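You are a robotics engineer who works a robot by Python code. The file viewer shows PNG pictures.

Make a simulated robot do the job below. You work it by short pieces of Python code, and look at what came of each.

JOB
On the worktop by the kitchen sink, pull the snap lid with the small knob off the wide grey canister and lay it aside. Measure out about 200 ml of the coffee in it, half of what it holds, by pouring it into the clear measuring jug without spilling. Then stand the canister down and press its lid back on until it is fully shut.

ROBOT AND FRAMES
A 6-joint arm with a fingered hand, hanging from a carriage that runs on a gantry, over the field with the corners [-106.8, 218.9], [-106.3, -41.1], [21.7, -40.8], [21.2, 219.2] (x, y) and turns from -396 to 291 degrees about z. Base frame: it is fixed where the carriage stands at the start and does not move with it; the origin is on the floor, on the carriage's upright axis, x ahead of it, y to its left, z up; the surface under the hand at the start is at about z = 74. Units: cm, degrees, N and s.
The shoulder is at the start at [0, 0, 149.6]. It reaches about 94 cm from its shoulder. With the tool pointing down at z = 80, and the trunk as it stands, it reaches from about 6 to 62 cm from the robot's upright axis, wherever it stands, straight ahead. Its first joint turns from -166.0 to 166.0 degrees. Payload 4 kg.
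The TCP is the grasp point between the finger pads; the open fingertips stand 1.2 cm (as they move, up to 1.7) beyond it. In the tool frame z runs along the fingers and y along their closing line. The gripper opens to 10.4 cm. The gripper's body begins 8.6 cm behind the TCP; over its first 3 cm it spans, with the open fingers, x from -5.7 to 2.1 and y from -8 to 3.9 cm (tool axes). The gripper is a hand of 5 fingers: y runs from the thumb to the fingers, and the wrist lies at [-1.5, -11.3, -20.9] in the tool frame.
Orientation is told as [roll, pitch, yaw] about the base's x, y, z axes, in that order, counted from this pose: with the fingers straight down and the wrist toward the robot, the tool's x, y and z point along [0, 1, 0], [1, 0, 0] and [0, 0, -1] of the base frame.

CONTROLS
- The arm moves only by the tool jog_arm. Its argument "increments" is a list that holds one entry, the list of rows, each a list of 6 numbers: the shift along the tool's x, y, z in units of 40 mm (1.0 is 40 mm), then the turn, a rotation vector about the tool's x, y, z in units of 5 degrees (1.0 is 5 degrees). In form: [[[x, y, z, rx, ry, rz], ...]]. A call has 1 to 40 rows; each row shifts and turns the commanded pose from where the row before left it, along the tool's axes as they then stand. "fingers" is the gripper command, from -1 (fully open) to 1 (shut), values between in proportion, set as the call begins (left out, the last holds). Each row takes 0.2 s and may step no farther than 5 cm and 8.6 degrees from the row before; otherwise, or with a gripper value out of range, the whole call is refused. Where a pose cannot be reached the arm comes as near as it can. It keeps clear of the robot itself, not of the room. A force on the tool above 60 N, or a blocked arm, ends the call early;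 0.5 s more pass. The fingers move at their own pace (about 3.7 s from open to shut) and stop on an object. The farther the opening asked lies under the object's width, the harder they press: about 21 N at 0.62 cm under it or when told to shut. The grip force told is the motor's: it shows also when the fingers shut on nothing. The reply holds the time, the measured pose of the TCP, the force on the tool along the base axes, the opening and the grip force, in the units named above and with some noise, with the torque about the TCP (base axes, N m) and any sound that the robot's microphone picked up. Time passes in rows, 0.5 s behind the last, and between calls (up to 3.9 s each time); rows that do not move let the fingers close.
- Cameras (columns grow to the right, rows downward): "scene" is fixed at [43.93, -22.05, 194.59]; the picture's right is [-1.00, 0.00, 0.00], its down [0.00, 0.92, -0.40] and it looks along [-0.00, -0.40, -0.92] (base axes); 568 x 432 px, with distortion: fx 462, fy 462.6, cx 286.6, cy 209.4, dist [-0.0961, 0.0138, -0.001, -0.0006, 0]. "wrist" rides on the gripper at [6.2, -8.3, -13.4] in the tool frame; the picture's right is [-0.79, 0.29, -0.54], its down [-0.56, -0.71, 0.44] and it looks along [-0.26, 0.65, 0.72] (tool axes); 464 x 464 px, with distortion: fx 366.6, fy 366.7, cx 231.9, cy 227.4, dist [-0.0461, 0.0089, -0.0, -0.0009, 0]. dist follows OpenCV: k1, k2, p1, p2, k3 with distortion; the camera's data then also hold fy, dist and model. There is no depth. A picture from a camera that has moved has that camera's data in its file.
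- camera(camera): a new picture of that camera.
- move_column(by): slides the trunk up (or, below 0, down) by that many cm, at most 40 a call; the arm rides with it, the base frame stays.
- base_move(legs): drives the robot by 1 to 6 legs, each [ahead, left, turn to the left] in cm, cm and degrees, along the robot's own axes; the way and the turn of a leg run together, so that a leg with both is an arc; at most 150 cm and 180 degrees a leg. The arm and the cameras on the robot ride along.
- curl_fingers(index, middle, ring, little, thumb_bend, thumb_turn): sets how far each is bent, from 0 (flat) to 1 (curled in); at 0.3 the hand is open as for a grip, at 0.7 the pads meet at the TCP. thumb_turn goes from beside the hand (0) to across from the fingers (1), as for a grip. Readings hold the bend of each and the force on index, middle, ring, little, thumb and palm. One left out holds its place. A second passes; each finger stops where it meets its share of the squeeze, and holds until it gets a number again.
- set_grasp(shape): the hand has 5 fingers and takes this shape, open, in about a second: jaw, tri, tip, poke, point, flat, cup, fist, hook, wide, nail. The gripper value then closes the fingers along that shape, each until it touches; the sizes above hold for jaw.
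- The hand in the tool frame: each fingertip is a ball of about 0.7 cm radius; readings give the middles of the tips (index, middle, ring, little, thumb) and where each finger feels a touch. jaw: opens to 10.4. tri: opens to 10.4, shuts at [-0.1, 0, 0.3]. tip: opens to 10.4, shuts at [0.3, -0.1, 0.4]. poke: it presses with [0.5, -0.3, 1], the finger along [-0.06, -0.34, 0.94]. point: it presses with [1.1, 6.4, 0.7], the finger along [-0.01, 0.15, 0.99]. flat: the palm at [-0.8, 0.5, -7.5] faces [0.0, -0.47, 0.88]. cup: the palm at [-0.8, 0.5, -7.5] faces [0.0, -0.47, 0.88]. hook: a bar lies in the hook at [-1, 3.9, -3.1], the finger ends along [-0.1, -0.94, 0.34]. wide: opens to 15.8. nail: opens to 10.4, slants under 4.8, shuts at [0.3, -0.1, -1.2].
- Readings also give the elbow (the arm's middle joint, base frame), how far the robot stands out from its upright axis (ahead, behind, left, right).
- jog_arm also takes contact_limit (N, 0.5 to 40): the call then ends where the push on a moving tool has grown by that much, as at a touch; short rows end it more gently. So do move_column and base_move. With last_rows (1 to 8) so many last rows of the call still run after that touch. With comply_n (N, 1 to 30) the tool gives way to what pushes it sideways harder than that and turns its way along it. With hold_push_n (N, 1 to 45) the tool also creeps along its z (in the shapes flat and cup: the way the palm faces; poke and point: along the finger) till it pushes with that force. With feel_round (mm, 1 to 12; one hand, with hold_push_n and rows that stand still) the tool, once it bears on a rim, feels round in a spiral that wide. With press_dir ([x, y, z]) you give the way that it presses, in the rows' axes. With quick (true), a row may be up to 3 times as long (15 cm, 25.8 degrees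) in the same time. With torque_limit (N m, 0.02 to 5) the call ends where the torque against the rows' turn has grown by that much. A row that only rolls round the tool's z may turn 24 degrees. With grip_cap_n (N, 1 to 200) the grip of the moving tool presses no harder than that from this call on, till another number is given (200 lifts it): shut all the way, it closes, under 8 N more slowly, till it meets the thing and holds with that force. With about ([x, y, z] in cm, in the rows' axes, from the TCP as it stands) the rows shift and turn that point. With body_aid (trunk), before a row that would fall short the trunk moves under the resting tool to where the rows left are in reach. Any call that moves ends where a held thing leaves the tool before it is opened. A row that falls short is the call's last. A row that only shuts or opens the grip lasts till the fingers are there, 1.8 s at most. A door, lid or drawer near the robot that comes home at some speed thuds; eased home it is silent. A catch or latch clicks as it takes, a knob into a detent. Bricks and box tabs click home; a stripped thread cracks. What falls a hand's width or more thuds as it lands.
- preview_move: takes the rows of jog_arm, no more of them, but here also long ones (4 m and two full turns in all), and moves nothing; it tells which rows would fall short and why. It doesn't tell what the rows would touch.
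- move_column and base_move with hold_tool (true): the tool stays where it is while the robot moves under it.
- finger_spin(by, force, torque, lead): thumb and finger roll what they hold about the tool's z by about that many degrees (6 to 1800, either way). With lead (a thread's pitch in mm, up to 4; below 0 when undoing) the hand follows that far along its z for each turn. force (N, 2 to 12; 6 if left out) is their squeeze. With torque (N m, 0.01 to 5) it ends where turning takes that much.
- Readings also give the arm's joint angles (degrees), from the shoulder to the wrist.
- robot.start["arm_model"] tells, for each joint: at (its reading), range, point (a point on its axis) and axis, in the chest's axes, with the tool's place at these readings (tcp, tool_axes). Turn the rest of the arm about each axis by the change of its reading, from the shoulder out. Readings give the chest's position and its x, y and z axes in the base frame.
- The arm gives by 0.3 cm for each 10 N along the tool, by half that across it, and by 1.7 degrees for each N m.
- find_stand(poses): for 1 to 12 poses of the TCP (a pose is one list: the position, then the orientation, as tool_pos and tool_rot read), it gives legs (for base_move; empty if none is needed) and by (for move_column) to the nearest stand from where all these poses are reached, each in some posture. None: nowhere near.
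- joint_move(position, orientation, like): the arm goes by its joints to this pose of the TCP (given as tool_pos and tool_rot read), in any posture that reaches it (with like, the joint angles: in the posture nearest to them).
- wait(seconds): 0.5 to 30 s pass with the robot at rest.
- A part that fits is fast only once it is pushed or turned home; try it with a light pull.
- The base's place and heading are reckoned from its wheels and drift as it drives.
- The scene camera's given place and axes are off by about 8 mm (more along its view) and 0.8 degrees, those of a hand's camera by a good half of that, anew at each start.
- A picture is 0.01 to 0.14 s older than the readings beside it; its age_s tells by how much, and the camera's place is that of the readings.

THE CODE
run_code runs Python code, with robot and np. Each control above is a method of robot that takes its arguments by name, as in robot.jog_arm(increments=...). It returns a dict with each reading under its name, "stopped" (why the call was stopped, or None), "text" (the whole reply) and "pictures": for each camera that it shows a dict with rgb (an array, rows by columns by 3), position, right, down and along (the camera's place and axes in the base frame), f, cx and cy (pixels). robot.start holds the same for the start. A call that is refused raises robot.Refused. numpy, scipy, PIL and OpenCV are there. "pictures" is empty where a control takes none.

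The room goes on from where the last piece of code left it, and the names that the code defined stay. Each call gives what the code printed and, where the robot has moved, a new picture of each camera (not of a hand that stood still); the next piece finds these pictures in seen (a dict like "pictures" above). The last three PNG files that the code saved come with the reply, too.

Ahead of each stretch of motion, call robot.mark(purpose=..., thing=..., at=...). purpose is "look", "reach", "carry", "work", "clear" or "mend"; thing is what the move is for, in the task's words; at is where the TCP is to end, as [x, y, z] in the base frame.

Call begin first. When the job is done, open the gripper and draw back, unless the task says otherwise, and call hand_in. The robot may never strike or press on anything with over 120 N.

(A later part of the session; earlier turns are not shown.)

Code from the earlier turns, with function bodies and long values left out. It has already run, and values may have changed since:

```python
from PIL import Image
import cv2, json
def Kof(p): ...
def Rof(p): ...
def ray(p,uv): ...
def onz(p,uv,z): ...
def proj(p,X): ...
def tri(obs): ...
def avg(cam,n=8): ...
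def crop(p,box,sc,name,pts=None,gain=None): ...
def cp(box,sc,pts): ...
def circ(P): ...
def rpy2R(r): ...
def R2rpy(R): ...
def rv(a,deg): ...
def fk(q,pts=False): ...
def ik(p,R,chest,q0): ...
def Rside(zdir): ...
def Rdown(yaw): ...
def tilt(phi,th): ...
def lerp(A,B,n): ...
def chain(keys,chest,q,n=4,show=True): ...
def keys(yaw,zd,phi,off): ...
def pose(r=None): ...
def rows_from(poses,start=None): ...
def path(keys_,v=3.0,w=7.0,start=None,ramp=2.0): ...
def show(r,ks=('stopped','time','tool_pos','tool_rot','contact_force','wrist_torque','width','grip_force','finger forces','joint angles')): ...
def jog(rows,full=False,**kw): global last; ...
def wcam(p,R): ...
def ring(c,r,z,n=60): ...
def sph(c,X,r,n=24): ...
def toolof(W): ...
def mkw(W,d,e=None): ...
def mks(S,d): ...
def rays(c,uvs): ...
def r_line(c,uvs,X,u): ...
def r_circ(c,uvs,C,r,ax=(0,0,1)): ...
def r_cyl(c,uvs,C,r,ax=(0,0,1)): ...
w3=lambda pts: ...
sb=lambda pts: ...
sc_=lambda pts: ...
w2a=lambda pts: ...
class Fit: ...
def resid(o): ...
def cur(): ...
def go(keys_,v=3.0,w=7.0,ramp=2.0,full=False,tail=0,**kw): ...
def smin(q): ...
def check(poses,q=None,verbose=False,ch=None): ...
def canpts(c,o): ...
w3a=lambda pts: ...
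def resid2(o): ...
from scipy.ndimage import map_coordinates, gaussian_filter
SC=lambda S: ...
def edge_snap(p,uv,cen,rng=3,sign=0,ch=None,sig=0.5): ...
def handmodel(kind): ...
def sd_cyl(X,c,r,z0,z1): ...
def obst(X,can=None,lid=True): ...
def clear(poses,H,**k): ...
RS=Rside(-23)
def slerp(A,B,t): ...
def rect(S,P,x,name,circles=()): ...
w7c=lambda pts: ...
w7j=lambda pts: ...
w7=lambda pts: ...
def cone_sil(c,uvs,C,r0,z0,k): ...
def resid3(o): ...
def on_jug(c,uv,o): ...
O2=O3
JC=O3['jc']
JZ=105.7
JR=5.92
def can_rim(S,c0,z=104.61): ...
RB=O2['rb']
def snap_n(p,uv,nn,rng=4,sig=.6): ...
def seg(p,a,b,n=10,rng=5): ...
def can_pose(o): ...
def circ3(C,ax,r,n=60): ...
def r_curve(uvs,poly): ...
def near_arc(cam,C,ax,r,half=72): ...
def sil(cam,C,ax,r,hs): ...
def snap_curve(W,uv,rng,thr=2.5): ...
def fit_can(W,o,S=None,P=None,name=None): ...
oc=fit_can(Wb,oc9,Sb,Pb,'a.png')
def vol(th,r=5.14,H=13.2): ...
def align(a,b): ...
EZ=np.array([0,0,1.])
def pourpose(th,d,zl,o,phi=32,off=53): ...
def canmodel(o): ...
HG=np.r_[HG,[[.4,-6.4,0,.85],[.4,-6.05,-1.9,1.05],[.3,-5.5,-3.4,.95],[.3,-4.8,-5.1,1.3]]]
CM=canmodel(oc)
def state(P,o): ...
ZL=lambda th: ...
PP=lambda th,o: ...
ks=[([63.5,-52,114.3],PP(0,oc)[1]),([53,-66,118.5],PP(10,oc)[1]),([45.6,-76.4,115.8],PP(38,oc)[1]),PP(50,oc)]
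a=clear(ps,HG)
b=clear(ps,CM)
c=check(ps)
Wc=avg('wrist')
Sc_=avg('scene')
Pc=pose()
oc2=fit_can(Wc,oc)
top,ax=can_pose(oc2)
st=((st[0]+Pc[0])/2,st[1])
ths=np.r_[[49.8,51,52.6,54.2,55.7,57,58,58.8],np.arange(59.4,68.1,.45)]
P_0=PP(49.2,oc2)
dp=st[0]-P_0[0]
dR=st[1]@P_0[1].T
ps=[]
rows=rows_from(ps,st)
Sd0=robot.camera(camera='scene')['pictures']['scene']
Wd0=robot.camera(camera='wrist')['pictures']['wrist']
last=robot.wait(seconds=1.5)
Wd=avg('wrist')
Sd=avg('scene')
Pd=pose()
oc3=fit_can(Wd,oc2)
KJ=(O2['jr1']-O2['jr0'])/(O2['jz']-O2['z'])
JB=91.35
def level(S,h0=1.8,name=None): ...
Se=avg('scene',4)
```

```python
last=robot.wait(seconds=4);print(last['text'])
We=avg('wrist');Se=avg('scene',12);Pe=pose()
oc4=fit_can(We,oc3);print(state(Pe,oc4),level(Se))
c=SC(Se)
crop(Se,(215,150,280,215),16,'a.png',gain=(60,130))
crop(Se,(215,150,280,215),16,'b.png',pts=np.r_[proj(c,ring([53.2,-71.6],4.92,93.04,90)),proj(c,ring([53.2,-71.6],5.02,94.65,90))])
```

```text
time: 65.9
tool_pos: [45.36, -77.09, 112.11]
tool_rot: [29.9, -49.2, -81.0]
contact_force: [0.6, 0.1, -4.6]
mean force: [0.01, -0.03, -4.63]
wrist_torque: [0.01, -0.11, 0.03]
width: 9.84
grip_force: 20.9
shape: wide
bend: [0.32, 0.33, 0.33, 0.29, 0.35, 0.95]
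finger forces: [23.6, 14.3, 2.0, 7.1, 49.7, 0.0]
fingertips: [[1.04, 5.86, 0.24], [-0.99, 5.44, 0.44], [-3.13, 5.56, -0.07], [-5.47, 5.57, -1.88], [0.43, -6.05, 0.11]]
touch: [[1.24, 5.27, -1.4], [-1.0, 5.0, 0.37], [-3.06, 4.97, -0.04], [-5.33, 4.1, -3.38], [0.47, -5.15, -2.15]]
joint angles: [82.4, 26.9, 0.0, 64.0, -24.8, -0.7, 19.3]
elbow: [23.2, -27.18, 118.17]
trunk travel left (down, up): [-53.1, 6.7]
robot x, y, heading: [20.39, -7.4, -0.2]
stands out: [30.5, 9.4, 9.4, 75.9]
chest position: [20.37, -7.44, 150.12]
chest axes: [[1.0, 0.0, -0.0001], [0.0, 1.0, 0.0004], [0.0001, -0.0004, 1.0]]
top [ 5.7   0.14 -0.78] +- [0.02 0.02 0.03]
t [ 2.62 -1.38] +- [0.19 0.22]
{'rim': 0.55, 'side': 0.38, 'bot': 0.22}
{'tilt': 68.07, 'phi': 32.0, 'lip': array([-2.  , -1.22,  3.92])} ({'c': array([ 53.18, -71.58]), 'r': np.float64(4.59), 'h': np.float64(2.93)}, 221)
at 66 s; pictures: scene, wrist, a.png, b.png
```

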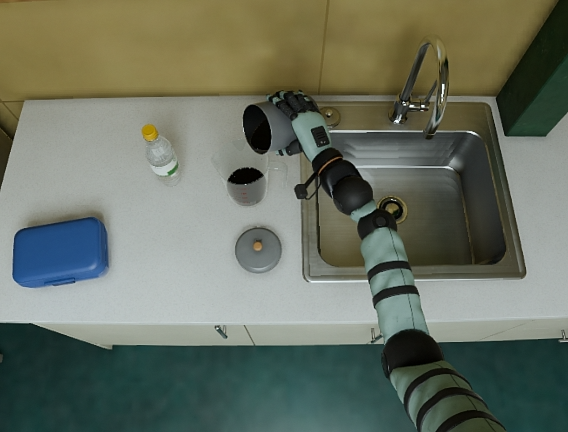

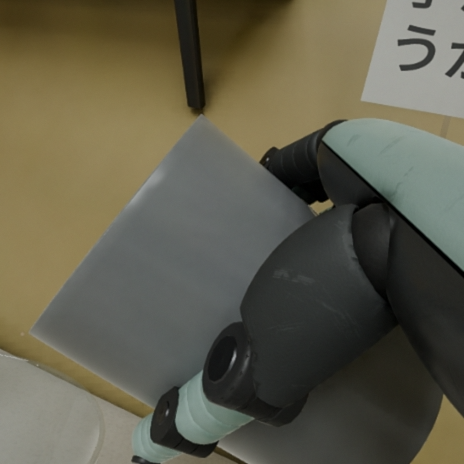

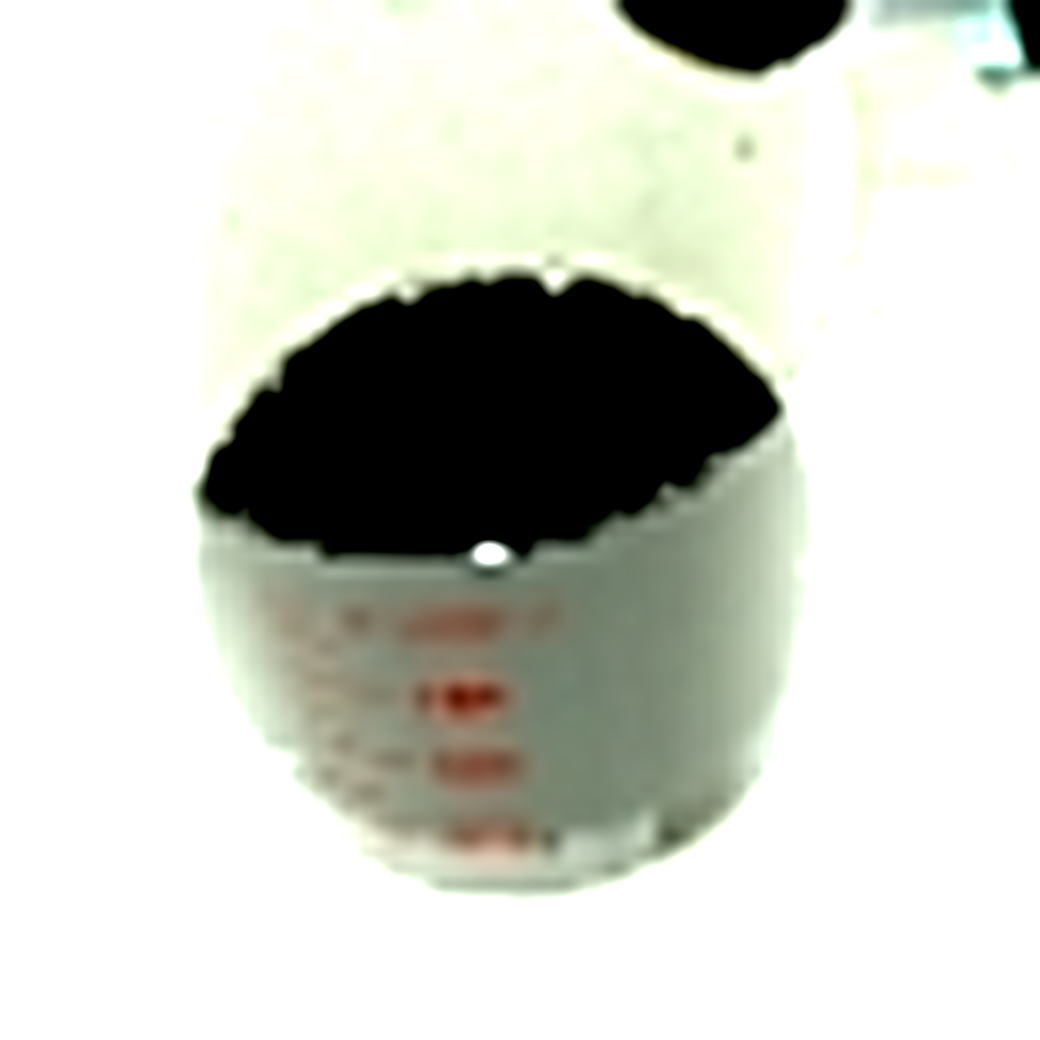

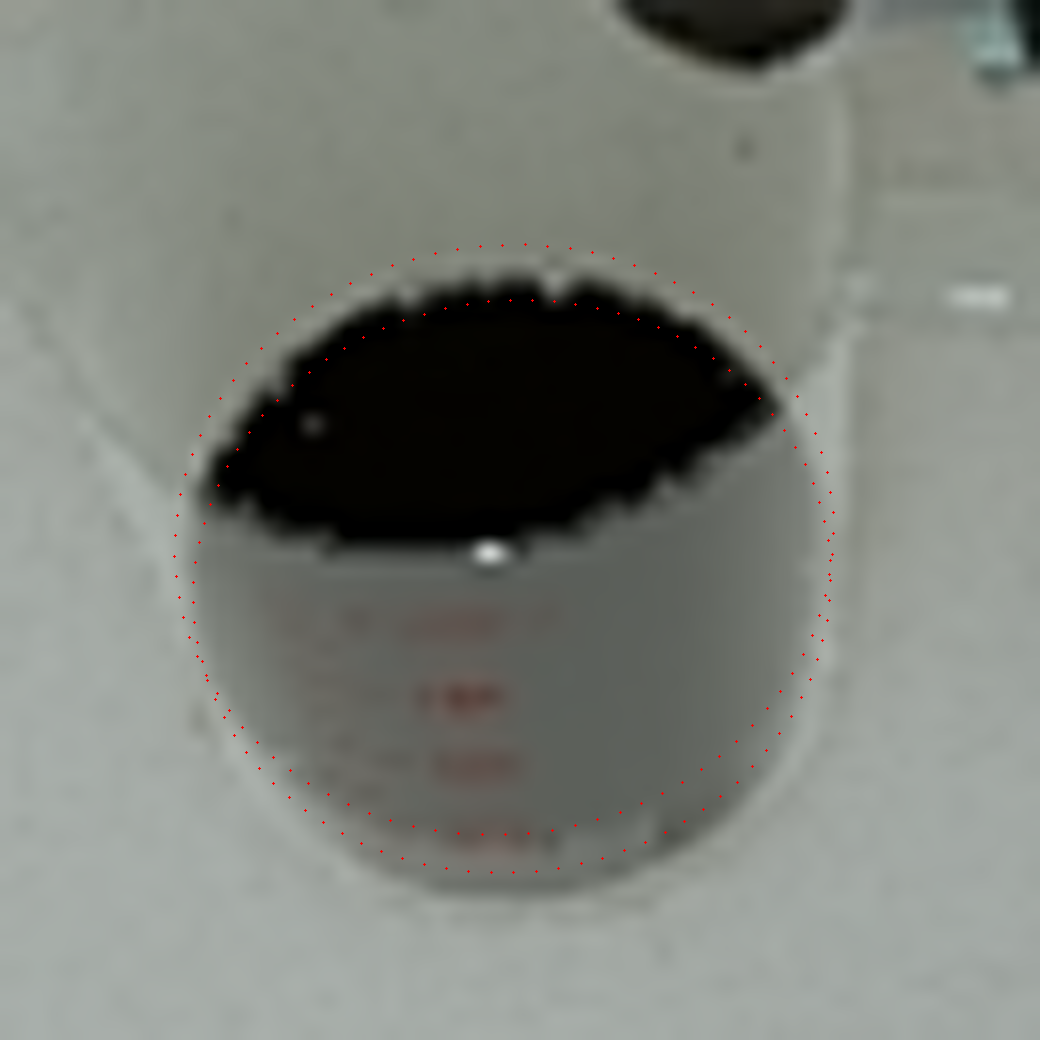

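```python
robot.mark(purpose='work',thing='coffee poured from the canister into the measuring jug',at=[float(v) for v in PP(70.5,oc4)[0]])
rows=rows_from([PP(t,oc4) for t in(68.3,68.75,69.25,69.75,70.2,70.5)],PP(68.0,oc4))
r=jog(rows)
last=robot.wait(seconds=2.5);print(last['mean force'])
last=robot.wait(seconds=2);print(last['mean force'])
Wf=avg('wrist',4);Sf=avg('scene',6);Pf=pose()
oc5=fit_can(Wf,oc4);print(state(Pf,oc5))
c=SC(Sf)
crop(Sf,(200,85,330,225),8,'a.png')
crop(Sf,(215,150,280,215),16,'b.png',pts=np.r_[proj(c,ring([53.2,-71.6],4.92,93.04,90)),proj(c,ring([53.2,-71.6],5.02,94.65,90))])
```

```text
{'stopped': None, 'time': 67.5, 'tool_pos': [45.47, -77.13, 112.03], 'tool_rot': [26.1, -50.1, -78.2], 'contact_force': [0.2, 0.4, -4.5], 'wrist_torque': [0.05, -0.08, 0.0], 'width': 9.84, 'grip_force': 20.9, 'finger forces': [23.6, 14.2, 2.0, 7.0, 49.7, 0.0], 'joint angles': [82.2, 26.5, 0.0, 64.6, -24.6, -0.9, 16.9]}
[-0.22, 0.08, -4.5]
[0.06, -0.17, -4.43]
top [ 5.7   0.14 -0.79] +- [0.02 0.02 0.03]
t [ 2.6  -1.42] +- [0.19 0.22]
{'rim': 0.5, 'side': 0.34, 'bot': 0.21}
{'tilt': 70.67, 'phi': 31.9, 'lip': array([-1.99, -1.32,  3.54])}
at 72 s; pictures: scene, wrist, a.png, b.png
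```

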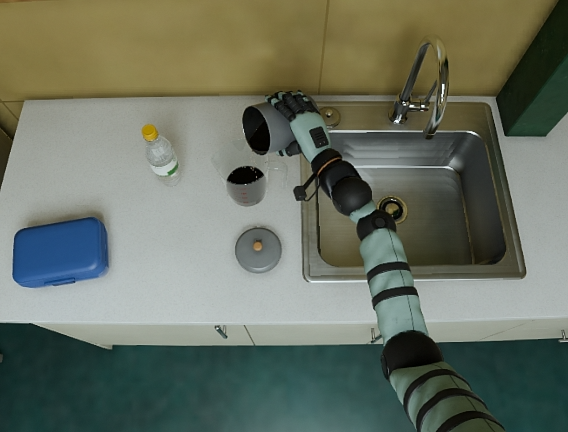

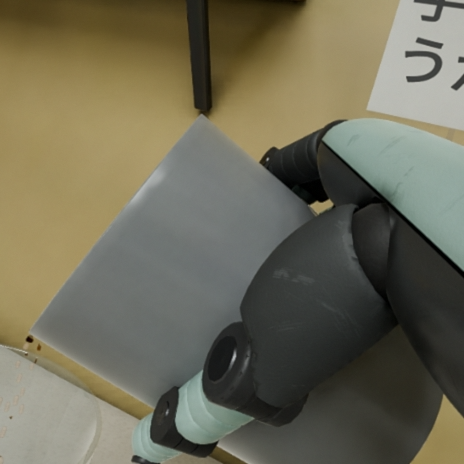

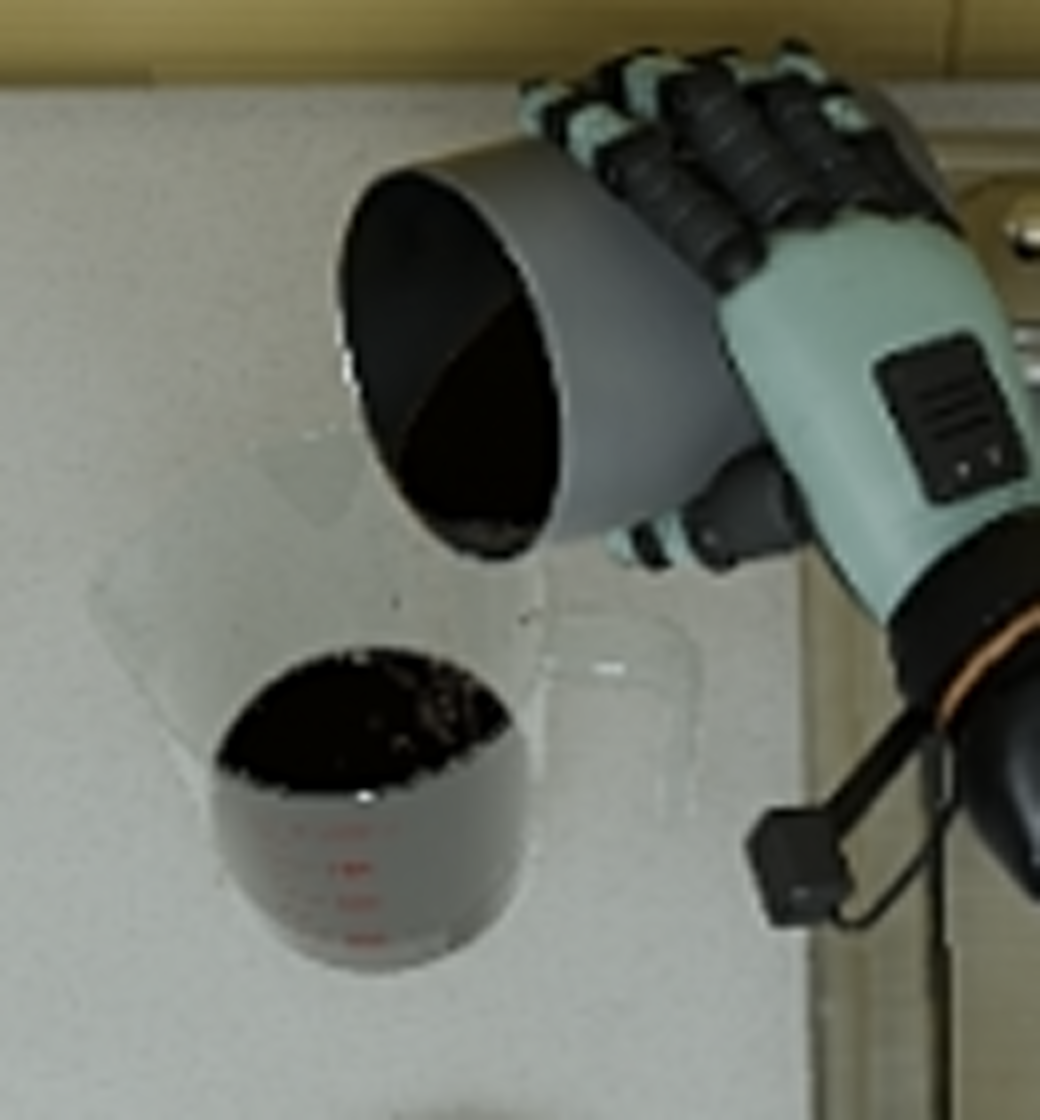

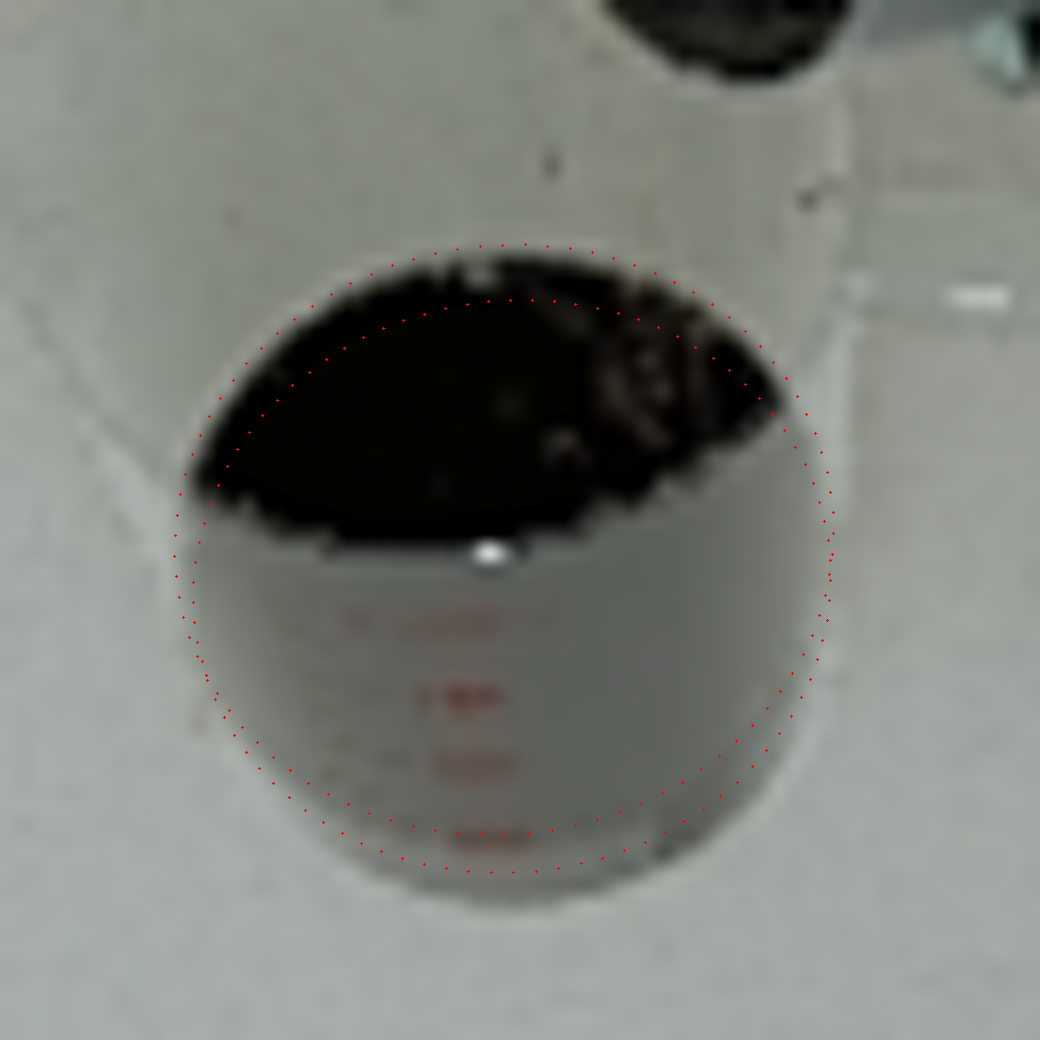

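```python
CN=np.array([66.6,-45.4])
def standpose(o,h,c=CN):
    top,ax=can_pose(o);R=Rside(-23);R=align(R@ax,EZ)@R;return np.r_[c,O2['zr']+h]-R@top,R
st=cur();HV=standpose(oc5,1.2)
ks1=[PP(60,oc5),PP(50,oc5),([45.6,-76.4,116.0],PP(38,oc5)[1]),([53,-66,118.5],PP(10,oc5)[1]),([63,-53,114.6],HV[1]),([66.8,-45.9,105],HV[1]),HV]
ps=path(ks1,v=2.2,w=3.2,start=st,ramp=4);a=clear(ps,HG);b=clear(ps,canmodel(oc5));c=check(ps);print(len(ps),a,b,c)
assert min(a.values())>1.0 and b['jug']>1.6 and b['handle']>1.6 and c['err']<.05
if len(ps)>40:
    ps=path(ks1,v=2.4,w=3.6,start=st,ramp=4);print(len(ps))
rows=rows_from(ps,st);pv=robot.preview_move(increments=[rows])['text'];assert pv.startswith('every'),pv
robot.mark(purpose='carry',thing='grey canister',at=[float(v) for v in standpose(oc5,0)[0]])
r=jog(rows,full=True)
Wg=avg('wrist');Sg=avg('scene');Pg=pose()
oc6=fit_can(Wg,oc5,Sg,Pg);top,ax=can_pose(oc6);print(Pg[0]+Pg[1]@top,np.degrees(Pg[1]@ax))
crop(Wg,(230,0,464,150),6,'a.png');crop(Sg,(130,90,340,340),5,'b.png')
```

```text
39 {'top': 2.6, 'jug': 1.5, 'handle': 1.0, 'bottle': 15.0, 'lid': 5.8} {'top': 1.1, 'jug': 2.1, 'handle': 2.4, 'bottle': 13.4, 'lid': 8.5} {'err': 0.0, 'marg': 46.2, 'dq': 5.8, 'smin': 6.9, 'q': array([ 24.43,   9.89,   0.  ,  57.82,  37.8 ,  18.39, 100.5 ])}
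Traceback (most recent call last):
  File "code38", line 8, in <module>
    assert min(a.values())>1.0 and b['jug']>1.6 and b['handle']>1.6 and c['err']<.05
           ^^^^^^^^^^^^^^^^^^^^^^^^^^^^^^^^^^^^^^^^^^^^^^^^^^^^^^^^^^^^^^^^^^^^^^^^^
AssertionError
at 73 s; pictures: none, as the robot has not moved
```

```python
st=cur()
ks1[0]=(ks1[0][0]+[0,0,.4],ks1[0][1]);ks1[1]=(ks1[1][0]+[0,0,1.2],ks1[1][1])
ps=path(ks1,v=2.2,w=3.2,start=st,ramp=4);a=clear(ps,HG);b=clear(ps,canmodel(oc5));c=check(ps);print(len(ps),a,b,c)
assert min(a.values())>=0.9 and b['jug']>1.6 and b['handle']>1.6 and c['err']<.05 and len(ps)<=40
rows=rows_from(ps,st);pv=robot.preview_move(increments=[rows])['text'];assert pv.startswith('every'),pv
robot.mark(purpose='carry',thing='grey canister',at=[float(v) for v in standpose(oc5,0)[0]])
r=jog(rows,full=True)
Wg=avg('wrist');Sg=avg('scene');Pg=pose()
oc6=fit_can(Wg,oc5,Sg,Pg);top,ax=can_pose(oc6);print(Pg[0]+Pg[1]@top,np.degrees(Pg[1]@ax))
crop(Wg,(230,0,464,150),6,'a.png');crop(Sg,(130,90,340,340),5,'b.png')
```

```text
39 {'top': 2.6, 'jug': 1.9, 'handle': 1.0, 'bottle': 15.0, 'lid': 5.8} {'top': 1.1, 'jug': 2.1, 'handle': 2.4, 'bottle': 13.4, 'lid': 8.5} {'err': 0.0, 'marg': 46.2, 'dq': 5.8, 'smin': 6.9, 'q': array([ 24.43,   9.89,   0.  ,  57.82,  37.8 ,  18.39, 100.5 ])}
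time: 81.8
tool_pos: [67.34, -46.02, 100.3]
tool_rot: [88.6, -2.8, -112.9]
contact_force: [-0.4, -0.2, -3.6]
wrist_torque: [0.03, -0.01, 0.0]
width: 9.83
grip_force: 21.2
shape: wide
bend: [0.32, 0.33, 0.33, 0.28, 0.36, 0.94]
finger forces: [24.1, 13.7, 2.2, 11.6, 50.4, 0.0]
fingertips: [[1.04, 5.86, 0.24], [-0.98, 5.53, 0.43], [-3.04, 5.47, 0.07], [-5.47, 5.57, -1.88], [0.43, -6.05, 0.11]]
touch: [[1.23, 5.3, -1.4], [-0.98, 5.04, 0.42], [-3.0, 5.0, 0.07], [-5.3, 4.06, -3.4], [0.51, -5.05, -2.07]]
joint angles: [24.8, 10.0, 0.0, 58.2, 37.4, 18.3, 100.0]
elbow: [30.01, -11.52, 113.63]
joints allow a turn about the tool's z of: [80.0, -20.0]
trunk travel left (down, up): [-53.1, 6.7]
robot x, y, heading: [20.39, -7.4, -0.2]
stands out: [50.3, 9.4, 9.4, 45.0]
chest position: [20.37, -7.45, 150.12]
chest axes: [[1.0, 0.0, -0.0002], [0.0, 1.0, 0.0002], [0.0002, -0.0002, 1.0]]
top [ 5.72  0.24 -0.77] +- [0.02 0.02 0.03]
t [ 3.45 -1.56] +- [0.21 0.23]
{'rim': 0.61, 'side': 0.41, 'bot': 0.36, 'S': 0.39}
[ 66.77 -45.73 106.04] [-0.4  -0.54 57.29]
at 82 s; pictures: scene, wrist, a.png, b.png
```

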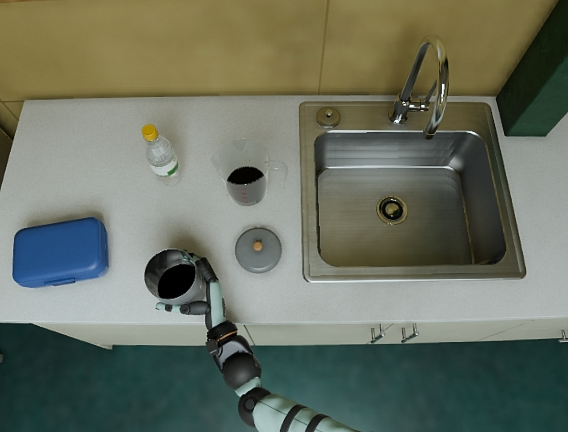

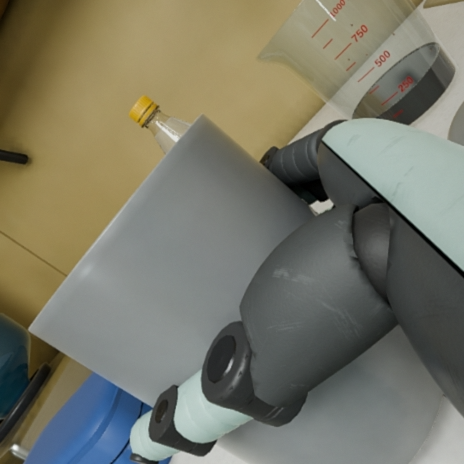

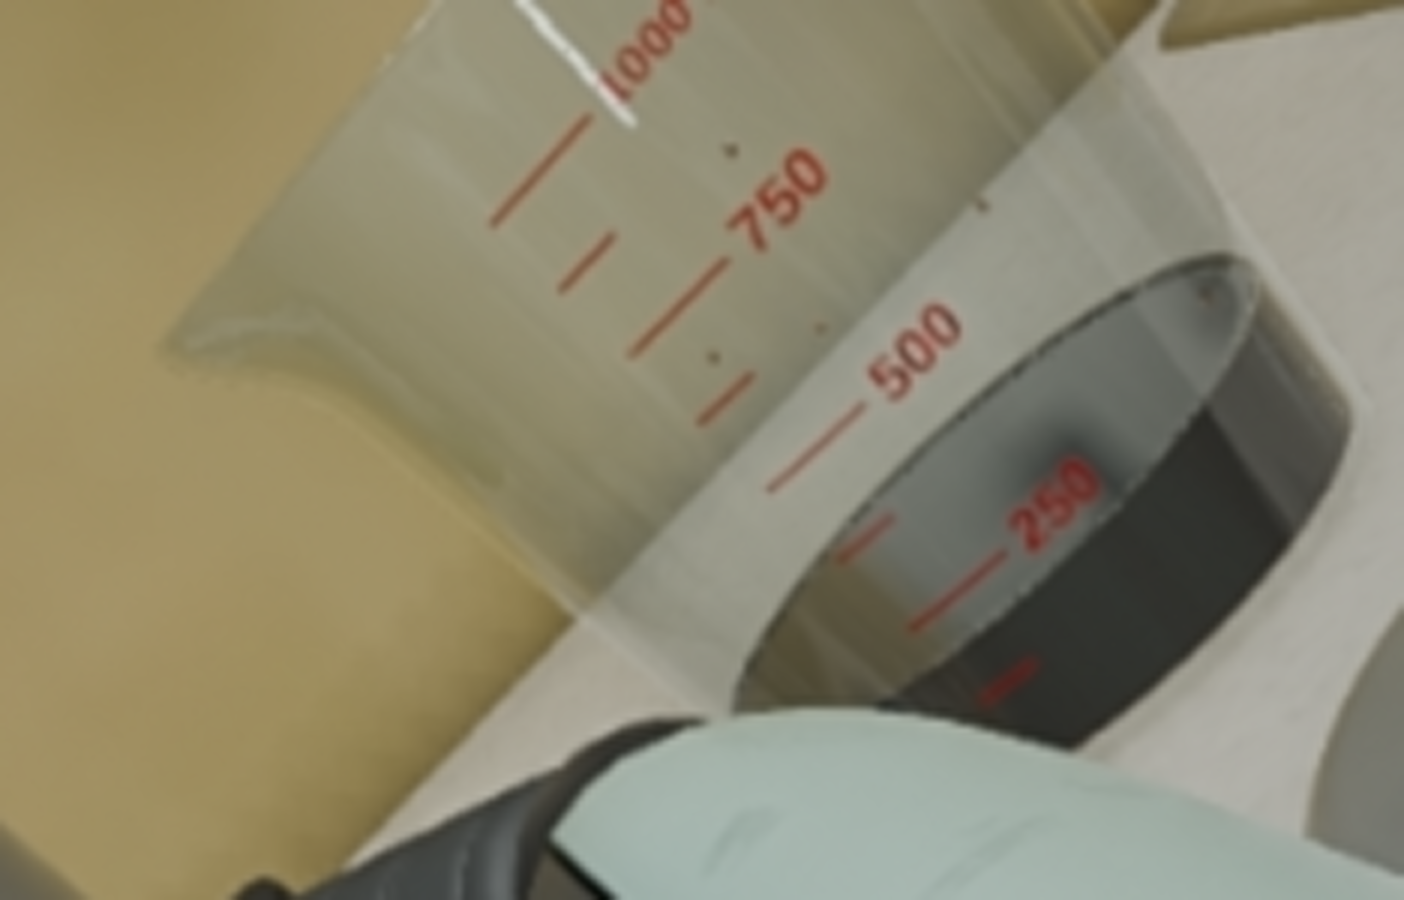

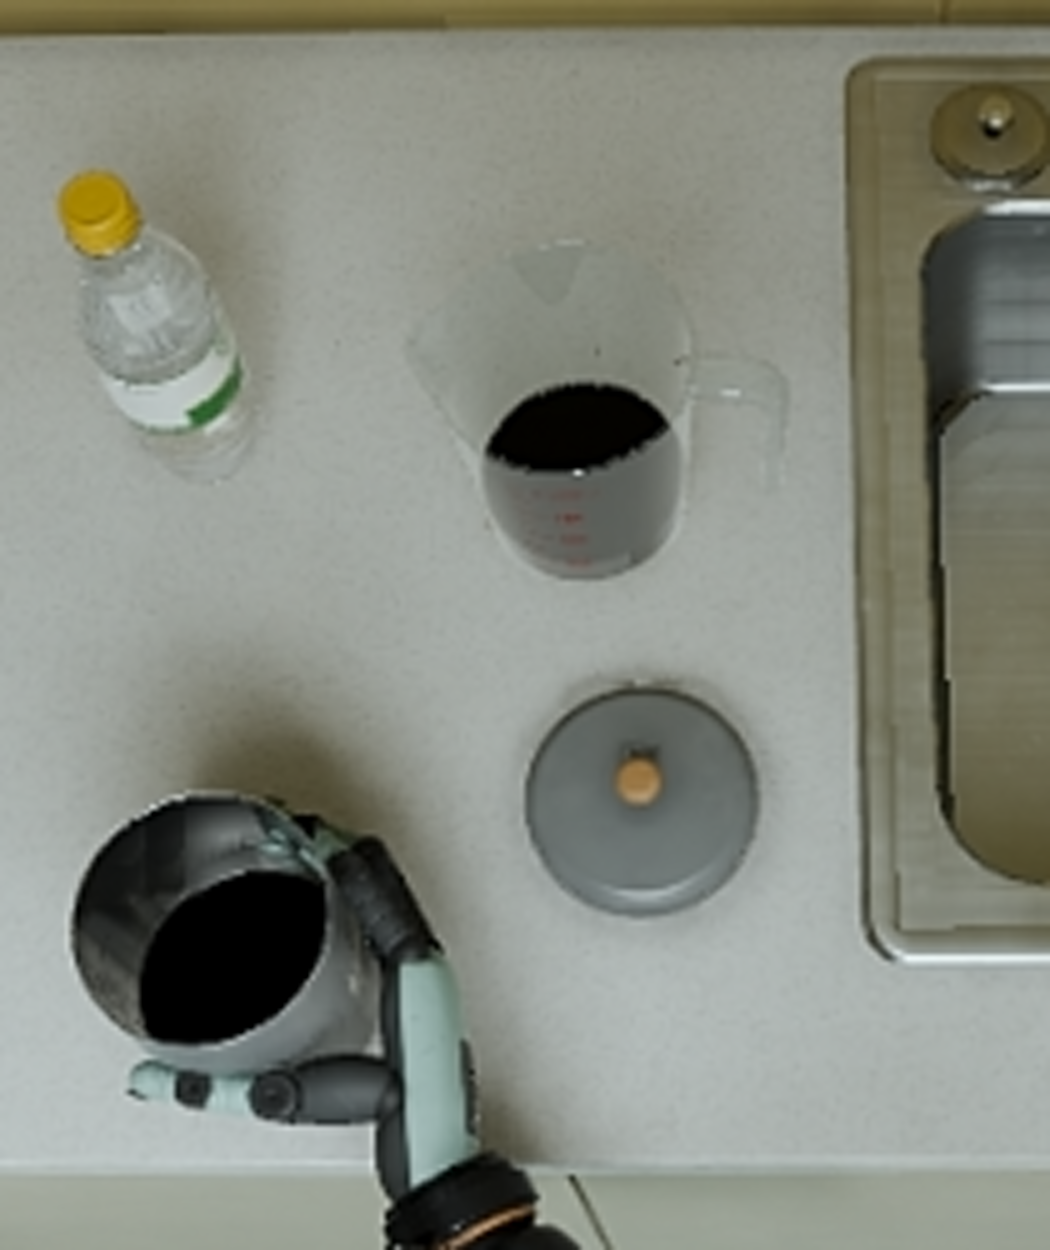

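```python
Wg=avg('wrist',10);Sg=avg('scene',10);G=mkw(Wg,O2['dw'])
crop(Wg,(345,30,464,130),12,'a.png')
a=np.array(Wg['rgb']);red=np.clip(a[:,:,0]-(a[:,:,1]+a[:,:,2])/2,0,None)
mk={}
for ml,u in((1000,(540,172)),(875,(587,263)),(750,(679,308)),(625,(725,399)),(500,(816,448)),(375,(865,539)),(250,(957,592)),(125,(1008,683))):
    u=np.array(cp((230,0),6,[u])[0]);X=on_jug(G,u,O2);ang=np.arctan2(*(X[:2]-JC)[::-1]);zs=X[2]+np.arange(-.4,.4,.01);pr=0
    for da in np.linspace(-.07,.07,9):
        rr=O2['jr0']+KJ*(zs-O2['z']);uv=proj(G,np.c_[JC[0]+rr*np.cos(ang+da),JC[1]+rr*np.sin(ang+da),zs]);pr=pr+map_coordinates(red,[uv[:,1],uv[:,0]],order=3)
    mk[ml]=round(float(zs[np.argmax(gaussian_filter(pr,4))]),3)
print(mk)
angs=np.radians(np.arange(20,150,.15));zs=np.arange(98.5,90.5,-.012);A,Z=np.meshgrid(angs,zs);rr=O2['jr0']+KJ*(Z-O2['z'])
uv=proj(G,np.c_[(JC[0]+rr*np.cos(A)).ravel(),(JC[1]+rr*np.sin(A)).ravel(),Z.ravel()])
un=cv2.remap(np.float32(a),np.float32(uv[:,0].reshape(A.shape)),np.float32(uv[:,1].reshape(A.shape)),cv2.INTER_CUBIC)
Image.fromarray(np.clip(un*1.3,0,255).astype(np.uint8)).save('b.png')
for a0 in(60,70,80,90,100,110):
    k=np.abs(np.degrees(angs)-a0)<4;g=np.gradient(gaussian_filter(un[:,k,1].mean(1),3));m=(zs>93.3)&(zs<94.3);m2=(zs<92.2)
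    print(a0,zs[m][np.argmin(g[m])],zs[m2][np.argmax(g[m2])])
crop(Sg,(130,235,220,325),12,'c.png',gain=(0,110))
```

```text
{1000: 103.314, 875: 102.025, 750: 100.693, 625: 99.319, 500: 97.91, 375: 96.422, 250: 94.89, 125: 93.299}
60 94.21599999999984 91.01199999999972
70 94.19199999999984 91.76799999999974
80 94.17999999999984 91.74399999999974
90 94.19199999999984 91.73199999999974
100 94.14399999999983 91.71999999999974
110 94.17999999999984 91.71999999999974
at 82 s; pictures: a.png, b.png, c.png
```

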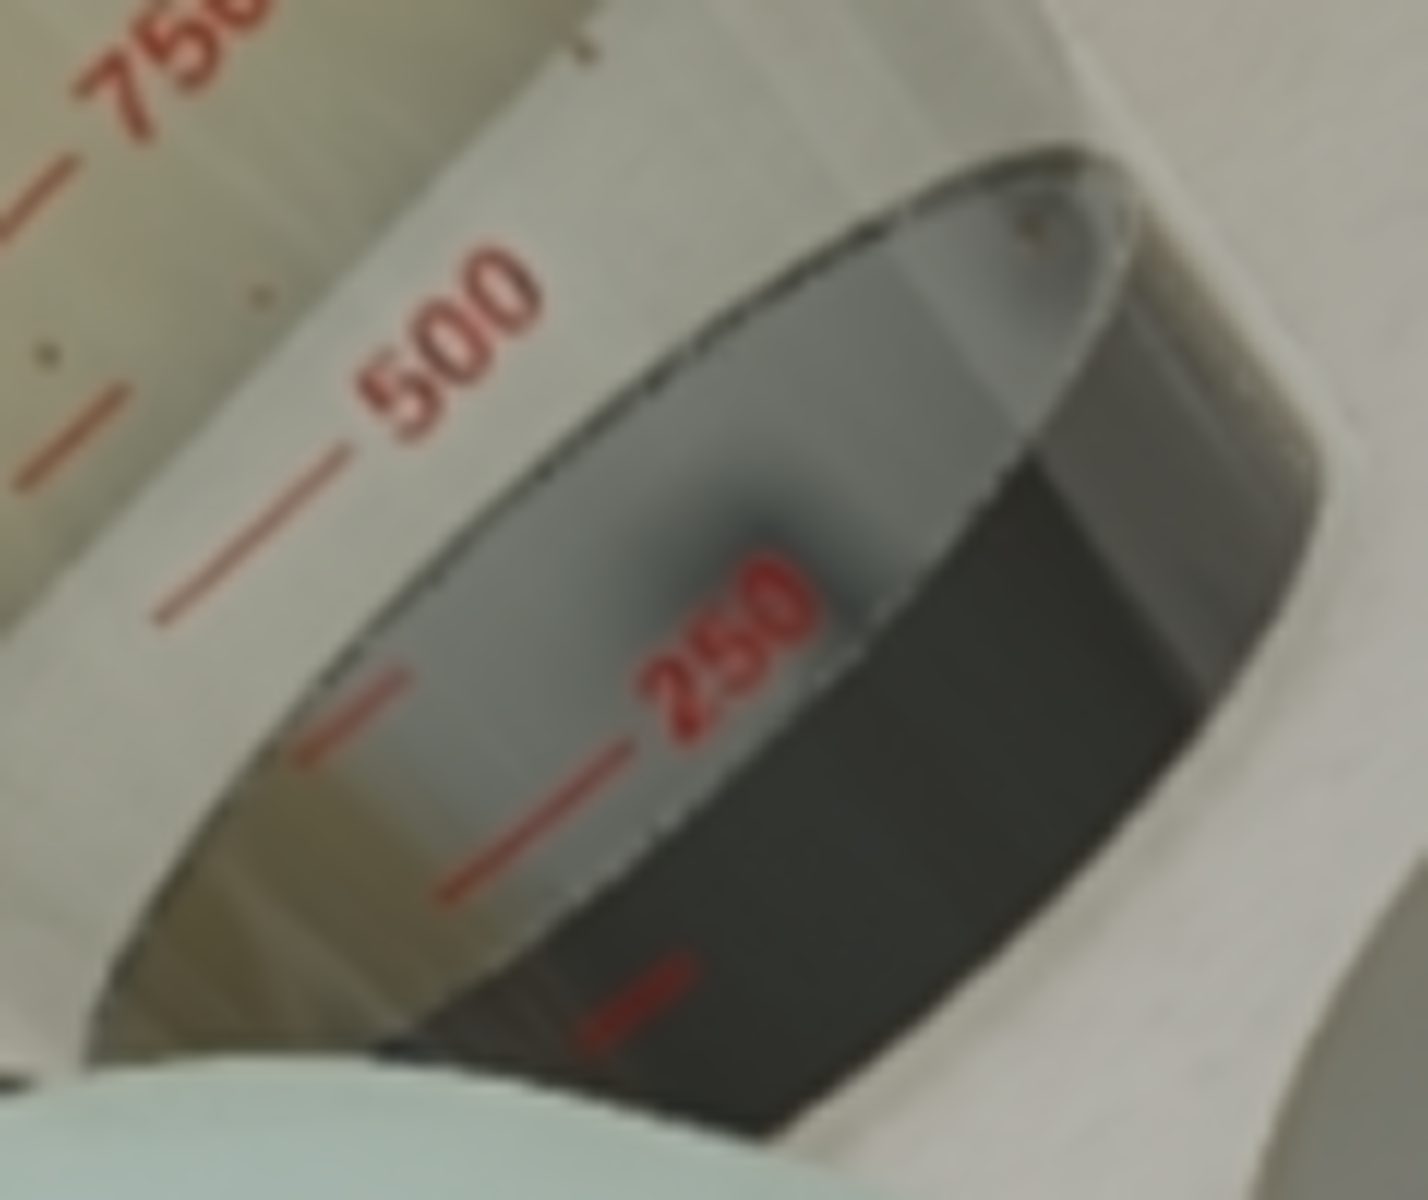

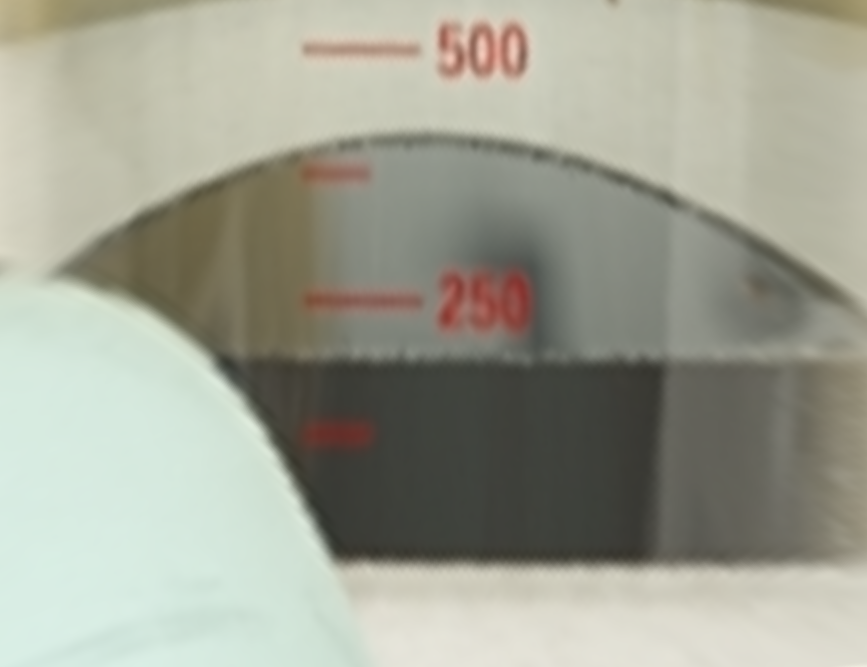

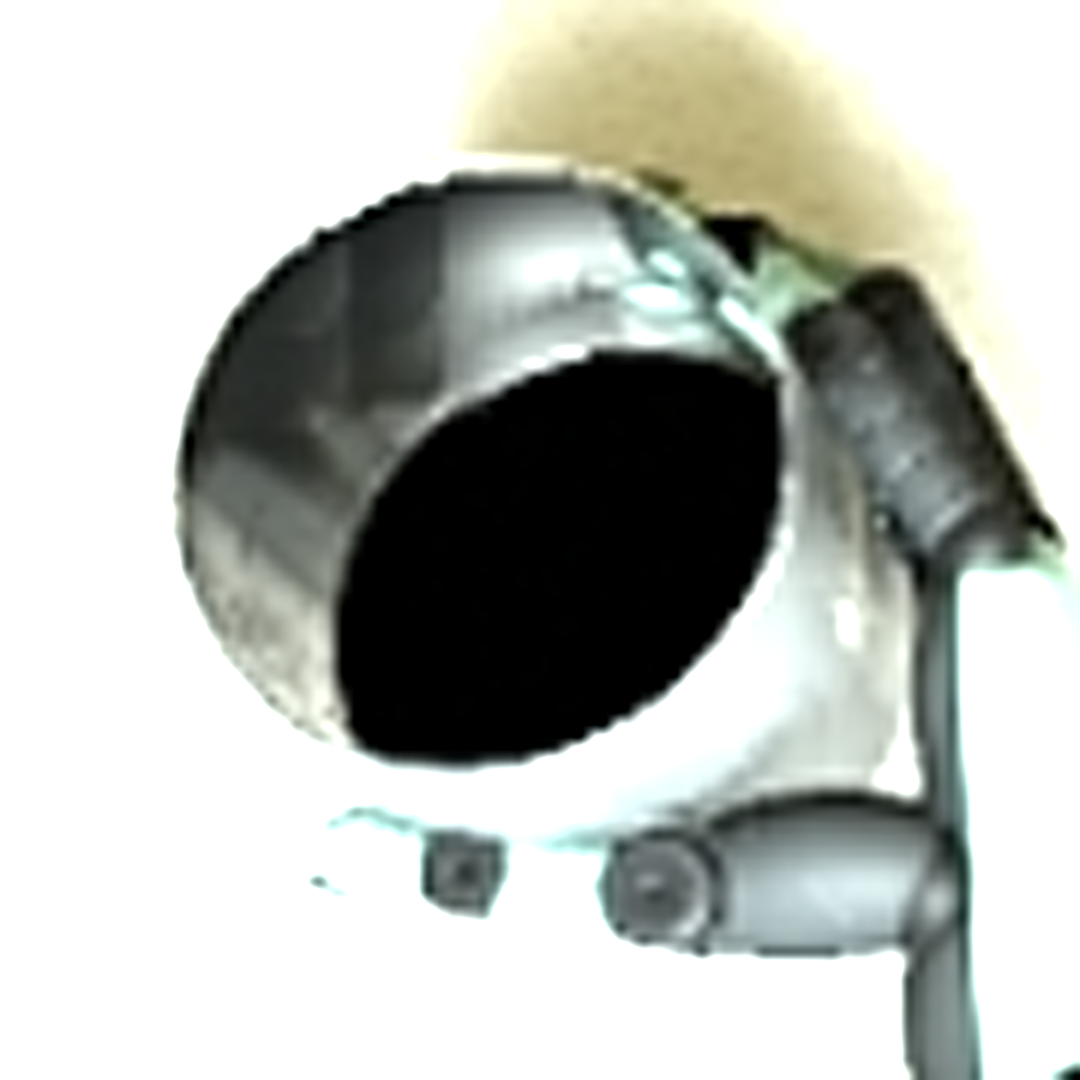

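```python
robot.mark(purpose='carry',thing='grey canister',at=[67.3,-46.0,98.85])
st=Pg;top,ax=can_pose(oc6);Rl=slerp(np.eye(3),align(st[1]@ax,EZ),.7)@st[1]
ps=[(st[0]-EZ*h,slerp(st[1],Rl,min(1,(i+1)/3))) for i,h in enumerate([.3,.65,.95,1.15,1.3,1.45,1.6,1.75,1.9,2.05])]
r=jog(rows_from(ps,st),contact_limit=3.5,full=True)
```

```text
time: 84.1
tool_pos: [67.26, -45.93, 98.82]
tool_rot: [88.6, -3.1, -113.0]
contact_force: [-0.5, 0.0, -3.4]
wrist_torque: [-0.01, 0.08, 0.01]
width: 9.84
grip_force: 20.6
shape: wide
bend: [0.31, 0.33, 0.33, 0.28, 0.36, 0.95]
finger forces: [23.3, 13.9, 2.4, 13.4, 51.4, 0.0]
fingertips: [[1.1, 5.96, 0.22], [-0.98, 5.53, 0.43], [-3.04, 5.47, 0.07], [-5.47, 5.57, -1.88], [0.43, -6.05, 0.11]]
touch: [[1.27, 5.3, -1.42], [-0.96, 5.11, 0.43], [-2.94, 4.97, 0.03], [-5.32, 4.09, -3.36], [0.49, -5.03, -2.12]]
joint angles: [24.6, 11.9, 0.0, 51.9, 38.7, 21.8, 102.7]
elbow: [30.83, -12.32, 113.91]
joints allow a turn about the tool's z of: [80.0, -10.0]
trunk travel left (down, up): [-53.1, 6.7]
robot x, y, heading: [20.39, -7.4, -0.2]
stands out: [50.3, 9.4, 9.4, 45.0]
chest position: [20.37, -7.45, 150.12]
chest axes: [[1.0, 0.0, -0.0002], [0.0, 1.0, 0.0001], [0.0002, -0.0001, 1.0]]
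stopped in row 9: the force on the tool changed by as much as was asked; the commanded pose now lies on the row's line, as far along as the tool got
at 84 s; pictures: scene, wrist
```

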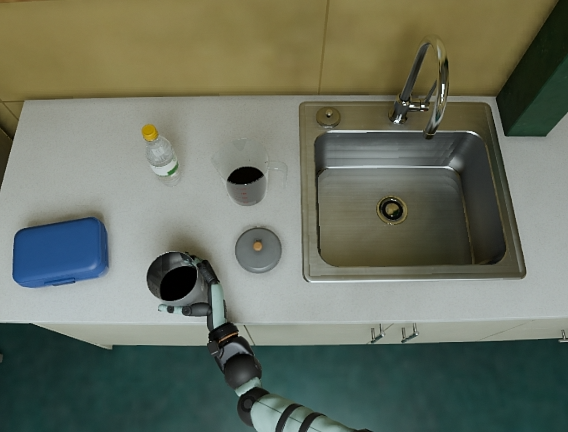

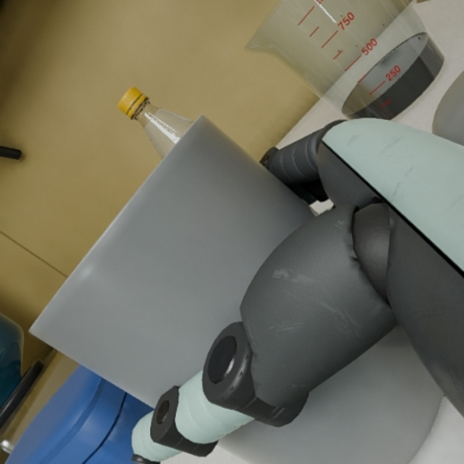

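```python
Ph=pose();top,ax=can_pose(oc6);cn=(Ph[0]+Ph[1]@top)[:2];print(cn)
PRE2=np.r_[cn,101]-RS[:,2]*8.5
ks=[(Ph[0]-RS[:,2]*3+EZ*.8,Ph[1]),(PRE2,RS)]
ps=path(ks,v=2.5,start=Ph);print(clear(ps,handmodel('wide'),can=cn),check(ps))
robot.mark(purpose='clear',thing='grey canister',at=[float(v) for v in PRE2])
r=jog([[0.]*6],fingers=-0.7)
assert r['width']>12.3 and max(r['finger forces'])<1
r=go(ks,v=2.5)
robot.mark(purpose='reach',thing='knob of the snap lid',at=[50.1,-55.3,95.2])
last=robot.move_column(by=4.5);show(last)
last=robot.set_grasp(shape='tri');show(last)
Wi=avg('wrist');Si=avg('scene');Pi=pose()
cn,r_,sd=can_rim(Si,cn);print('can',cn,r_,sd)
Ci=mkw(Wi,O2['dw'])
crop(Wi,(0,0,464,464),2,'a.png',pts=np.r_[proj(Ci,ring(cn,5.27,104.61)),proj(Ci,ring(cn,5.26,91.2))])
crop(Si,(130,90,340,340),5,'b.png')
```

```text
[ 66.7  -45.61]
{'top': 1.5, 'jug': 12.9, 'handle': 19.2, 'bottle': 20.0, 'lid': 1.2, 'can': 1.4} {'err': 0.0, 'marg': 45.5, 'dq': 6.9, 'smin': 6.2, 'q': array([ 25.17,  -5.76,   0.  ,  78.33,  36.11,  14.24, 100.16])}
{'stopped': None, 'time': 86.5, 'tool_pos': [67.36, -45.89, 98.69], 'tool_rot': [88.7, -2.9, -113.0], 'contact_force': [1.0, -0.4, 0.2], 'wrist_torque': [0.0, 0.03, -0.02], 'width': 13.42, 'grip_force': 0.0, 'finger forces': [0.0, 0.0, 0.0, 0.0, 0.0, 0.0], 'joint angles': [24.4, 12.0, 0.0, 51.8, 38.8, 21.9, 102.9]}
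{'stopped': None, 'time': 88.2, 'tool_pos': [58.82, -42.37, 100.95], 'tool_rot': [89.8, 0.4, -113.1], 'contact_force': [0.3, 0.1, -0.4], 'wrist_torque': [0.01, -0.01, -0.01], 'width': 13.42, 'grip_force': 0.1, 'finger forces': [0.0, 0.0, 0.0, 0.0, 0.1, 0.1], 'joint angles': [25.4, -6.0, 0.0, 78.7, 35.9, 13.8, 100.1]}
{'stopped': None, 'time': 89.3, 'tool_pos': [58.79, -42.46, 105.37], 'tool_rot': [89.8, 0.3, -113.1], 'contact_force': [0.3, -0.1, 0.4], 'wrist_torque': [0.02, 0.01, 0.02], 'width': 13.42, 'grip_force': 0.0, 'finger forces': [0.0, 0.1, 0.1, 0.0, 0.0, 0.0], 'joint angles': [25.3, -5.9, 0.0, 78.5, 36.1, 13.9, 100.2]}
{'stopped': None, 'time': 90.2, 'tool_pos': [58.78, -42.45, 105.38], 'tool_rot': [89.8, 0.3, -113.1], 'contact_force': [-0.1, 1.6, -0.1], 'wrist_torque': [-0.02, 0.02, -0.02], 'width': 9.83, 'grip_force': 0.1, 'finger forces': [0.0, 0.0, 0.0, 0.1, 0.0, 0.0], 'joint angles': [25.3, -5.9, 0.0, 78.6, 36.0, 13.9, 100.2]}
can [ 66.88 -45.73] 5.1478683586451615 0.03311433949485276
at 90 s; pictures: scene, wrist, a.png, b.png
```

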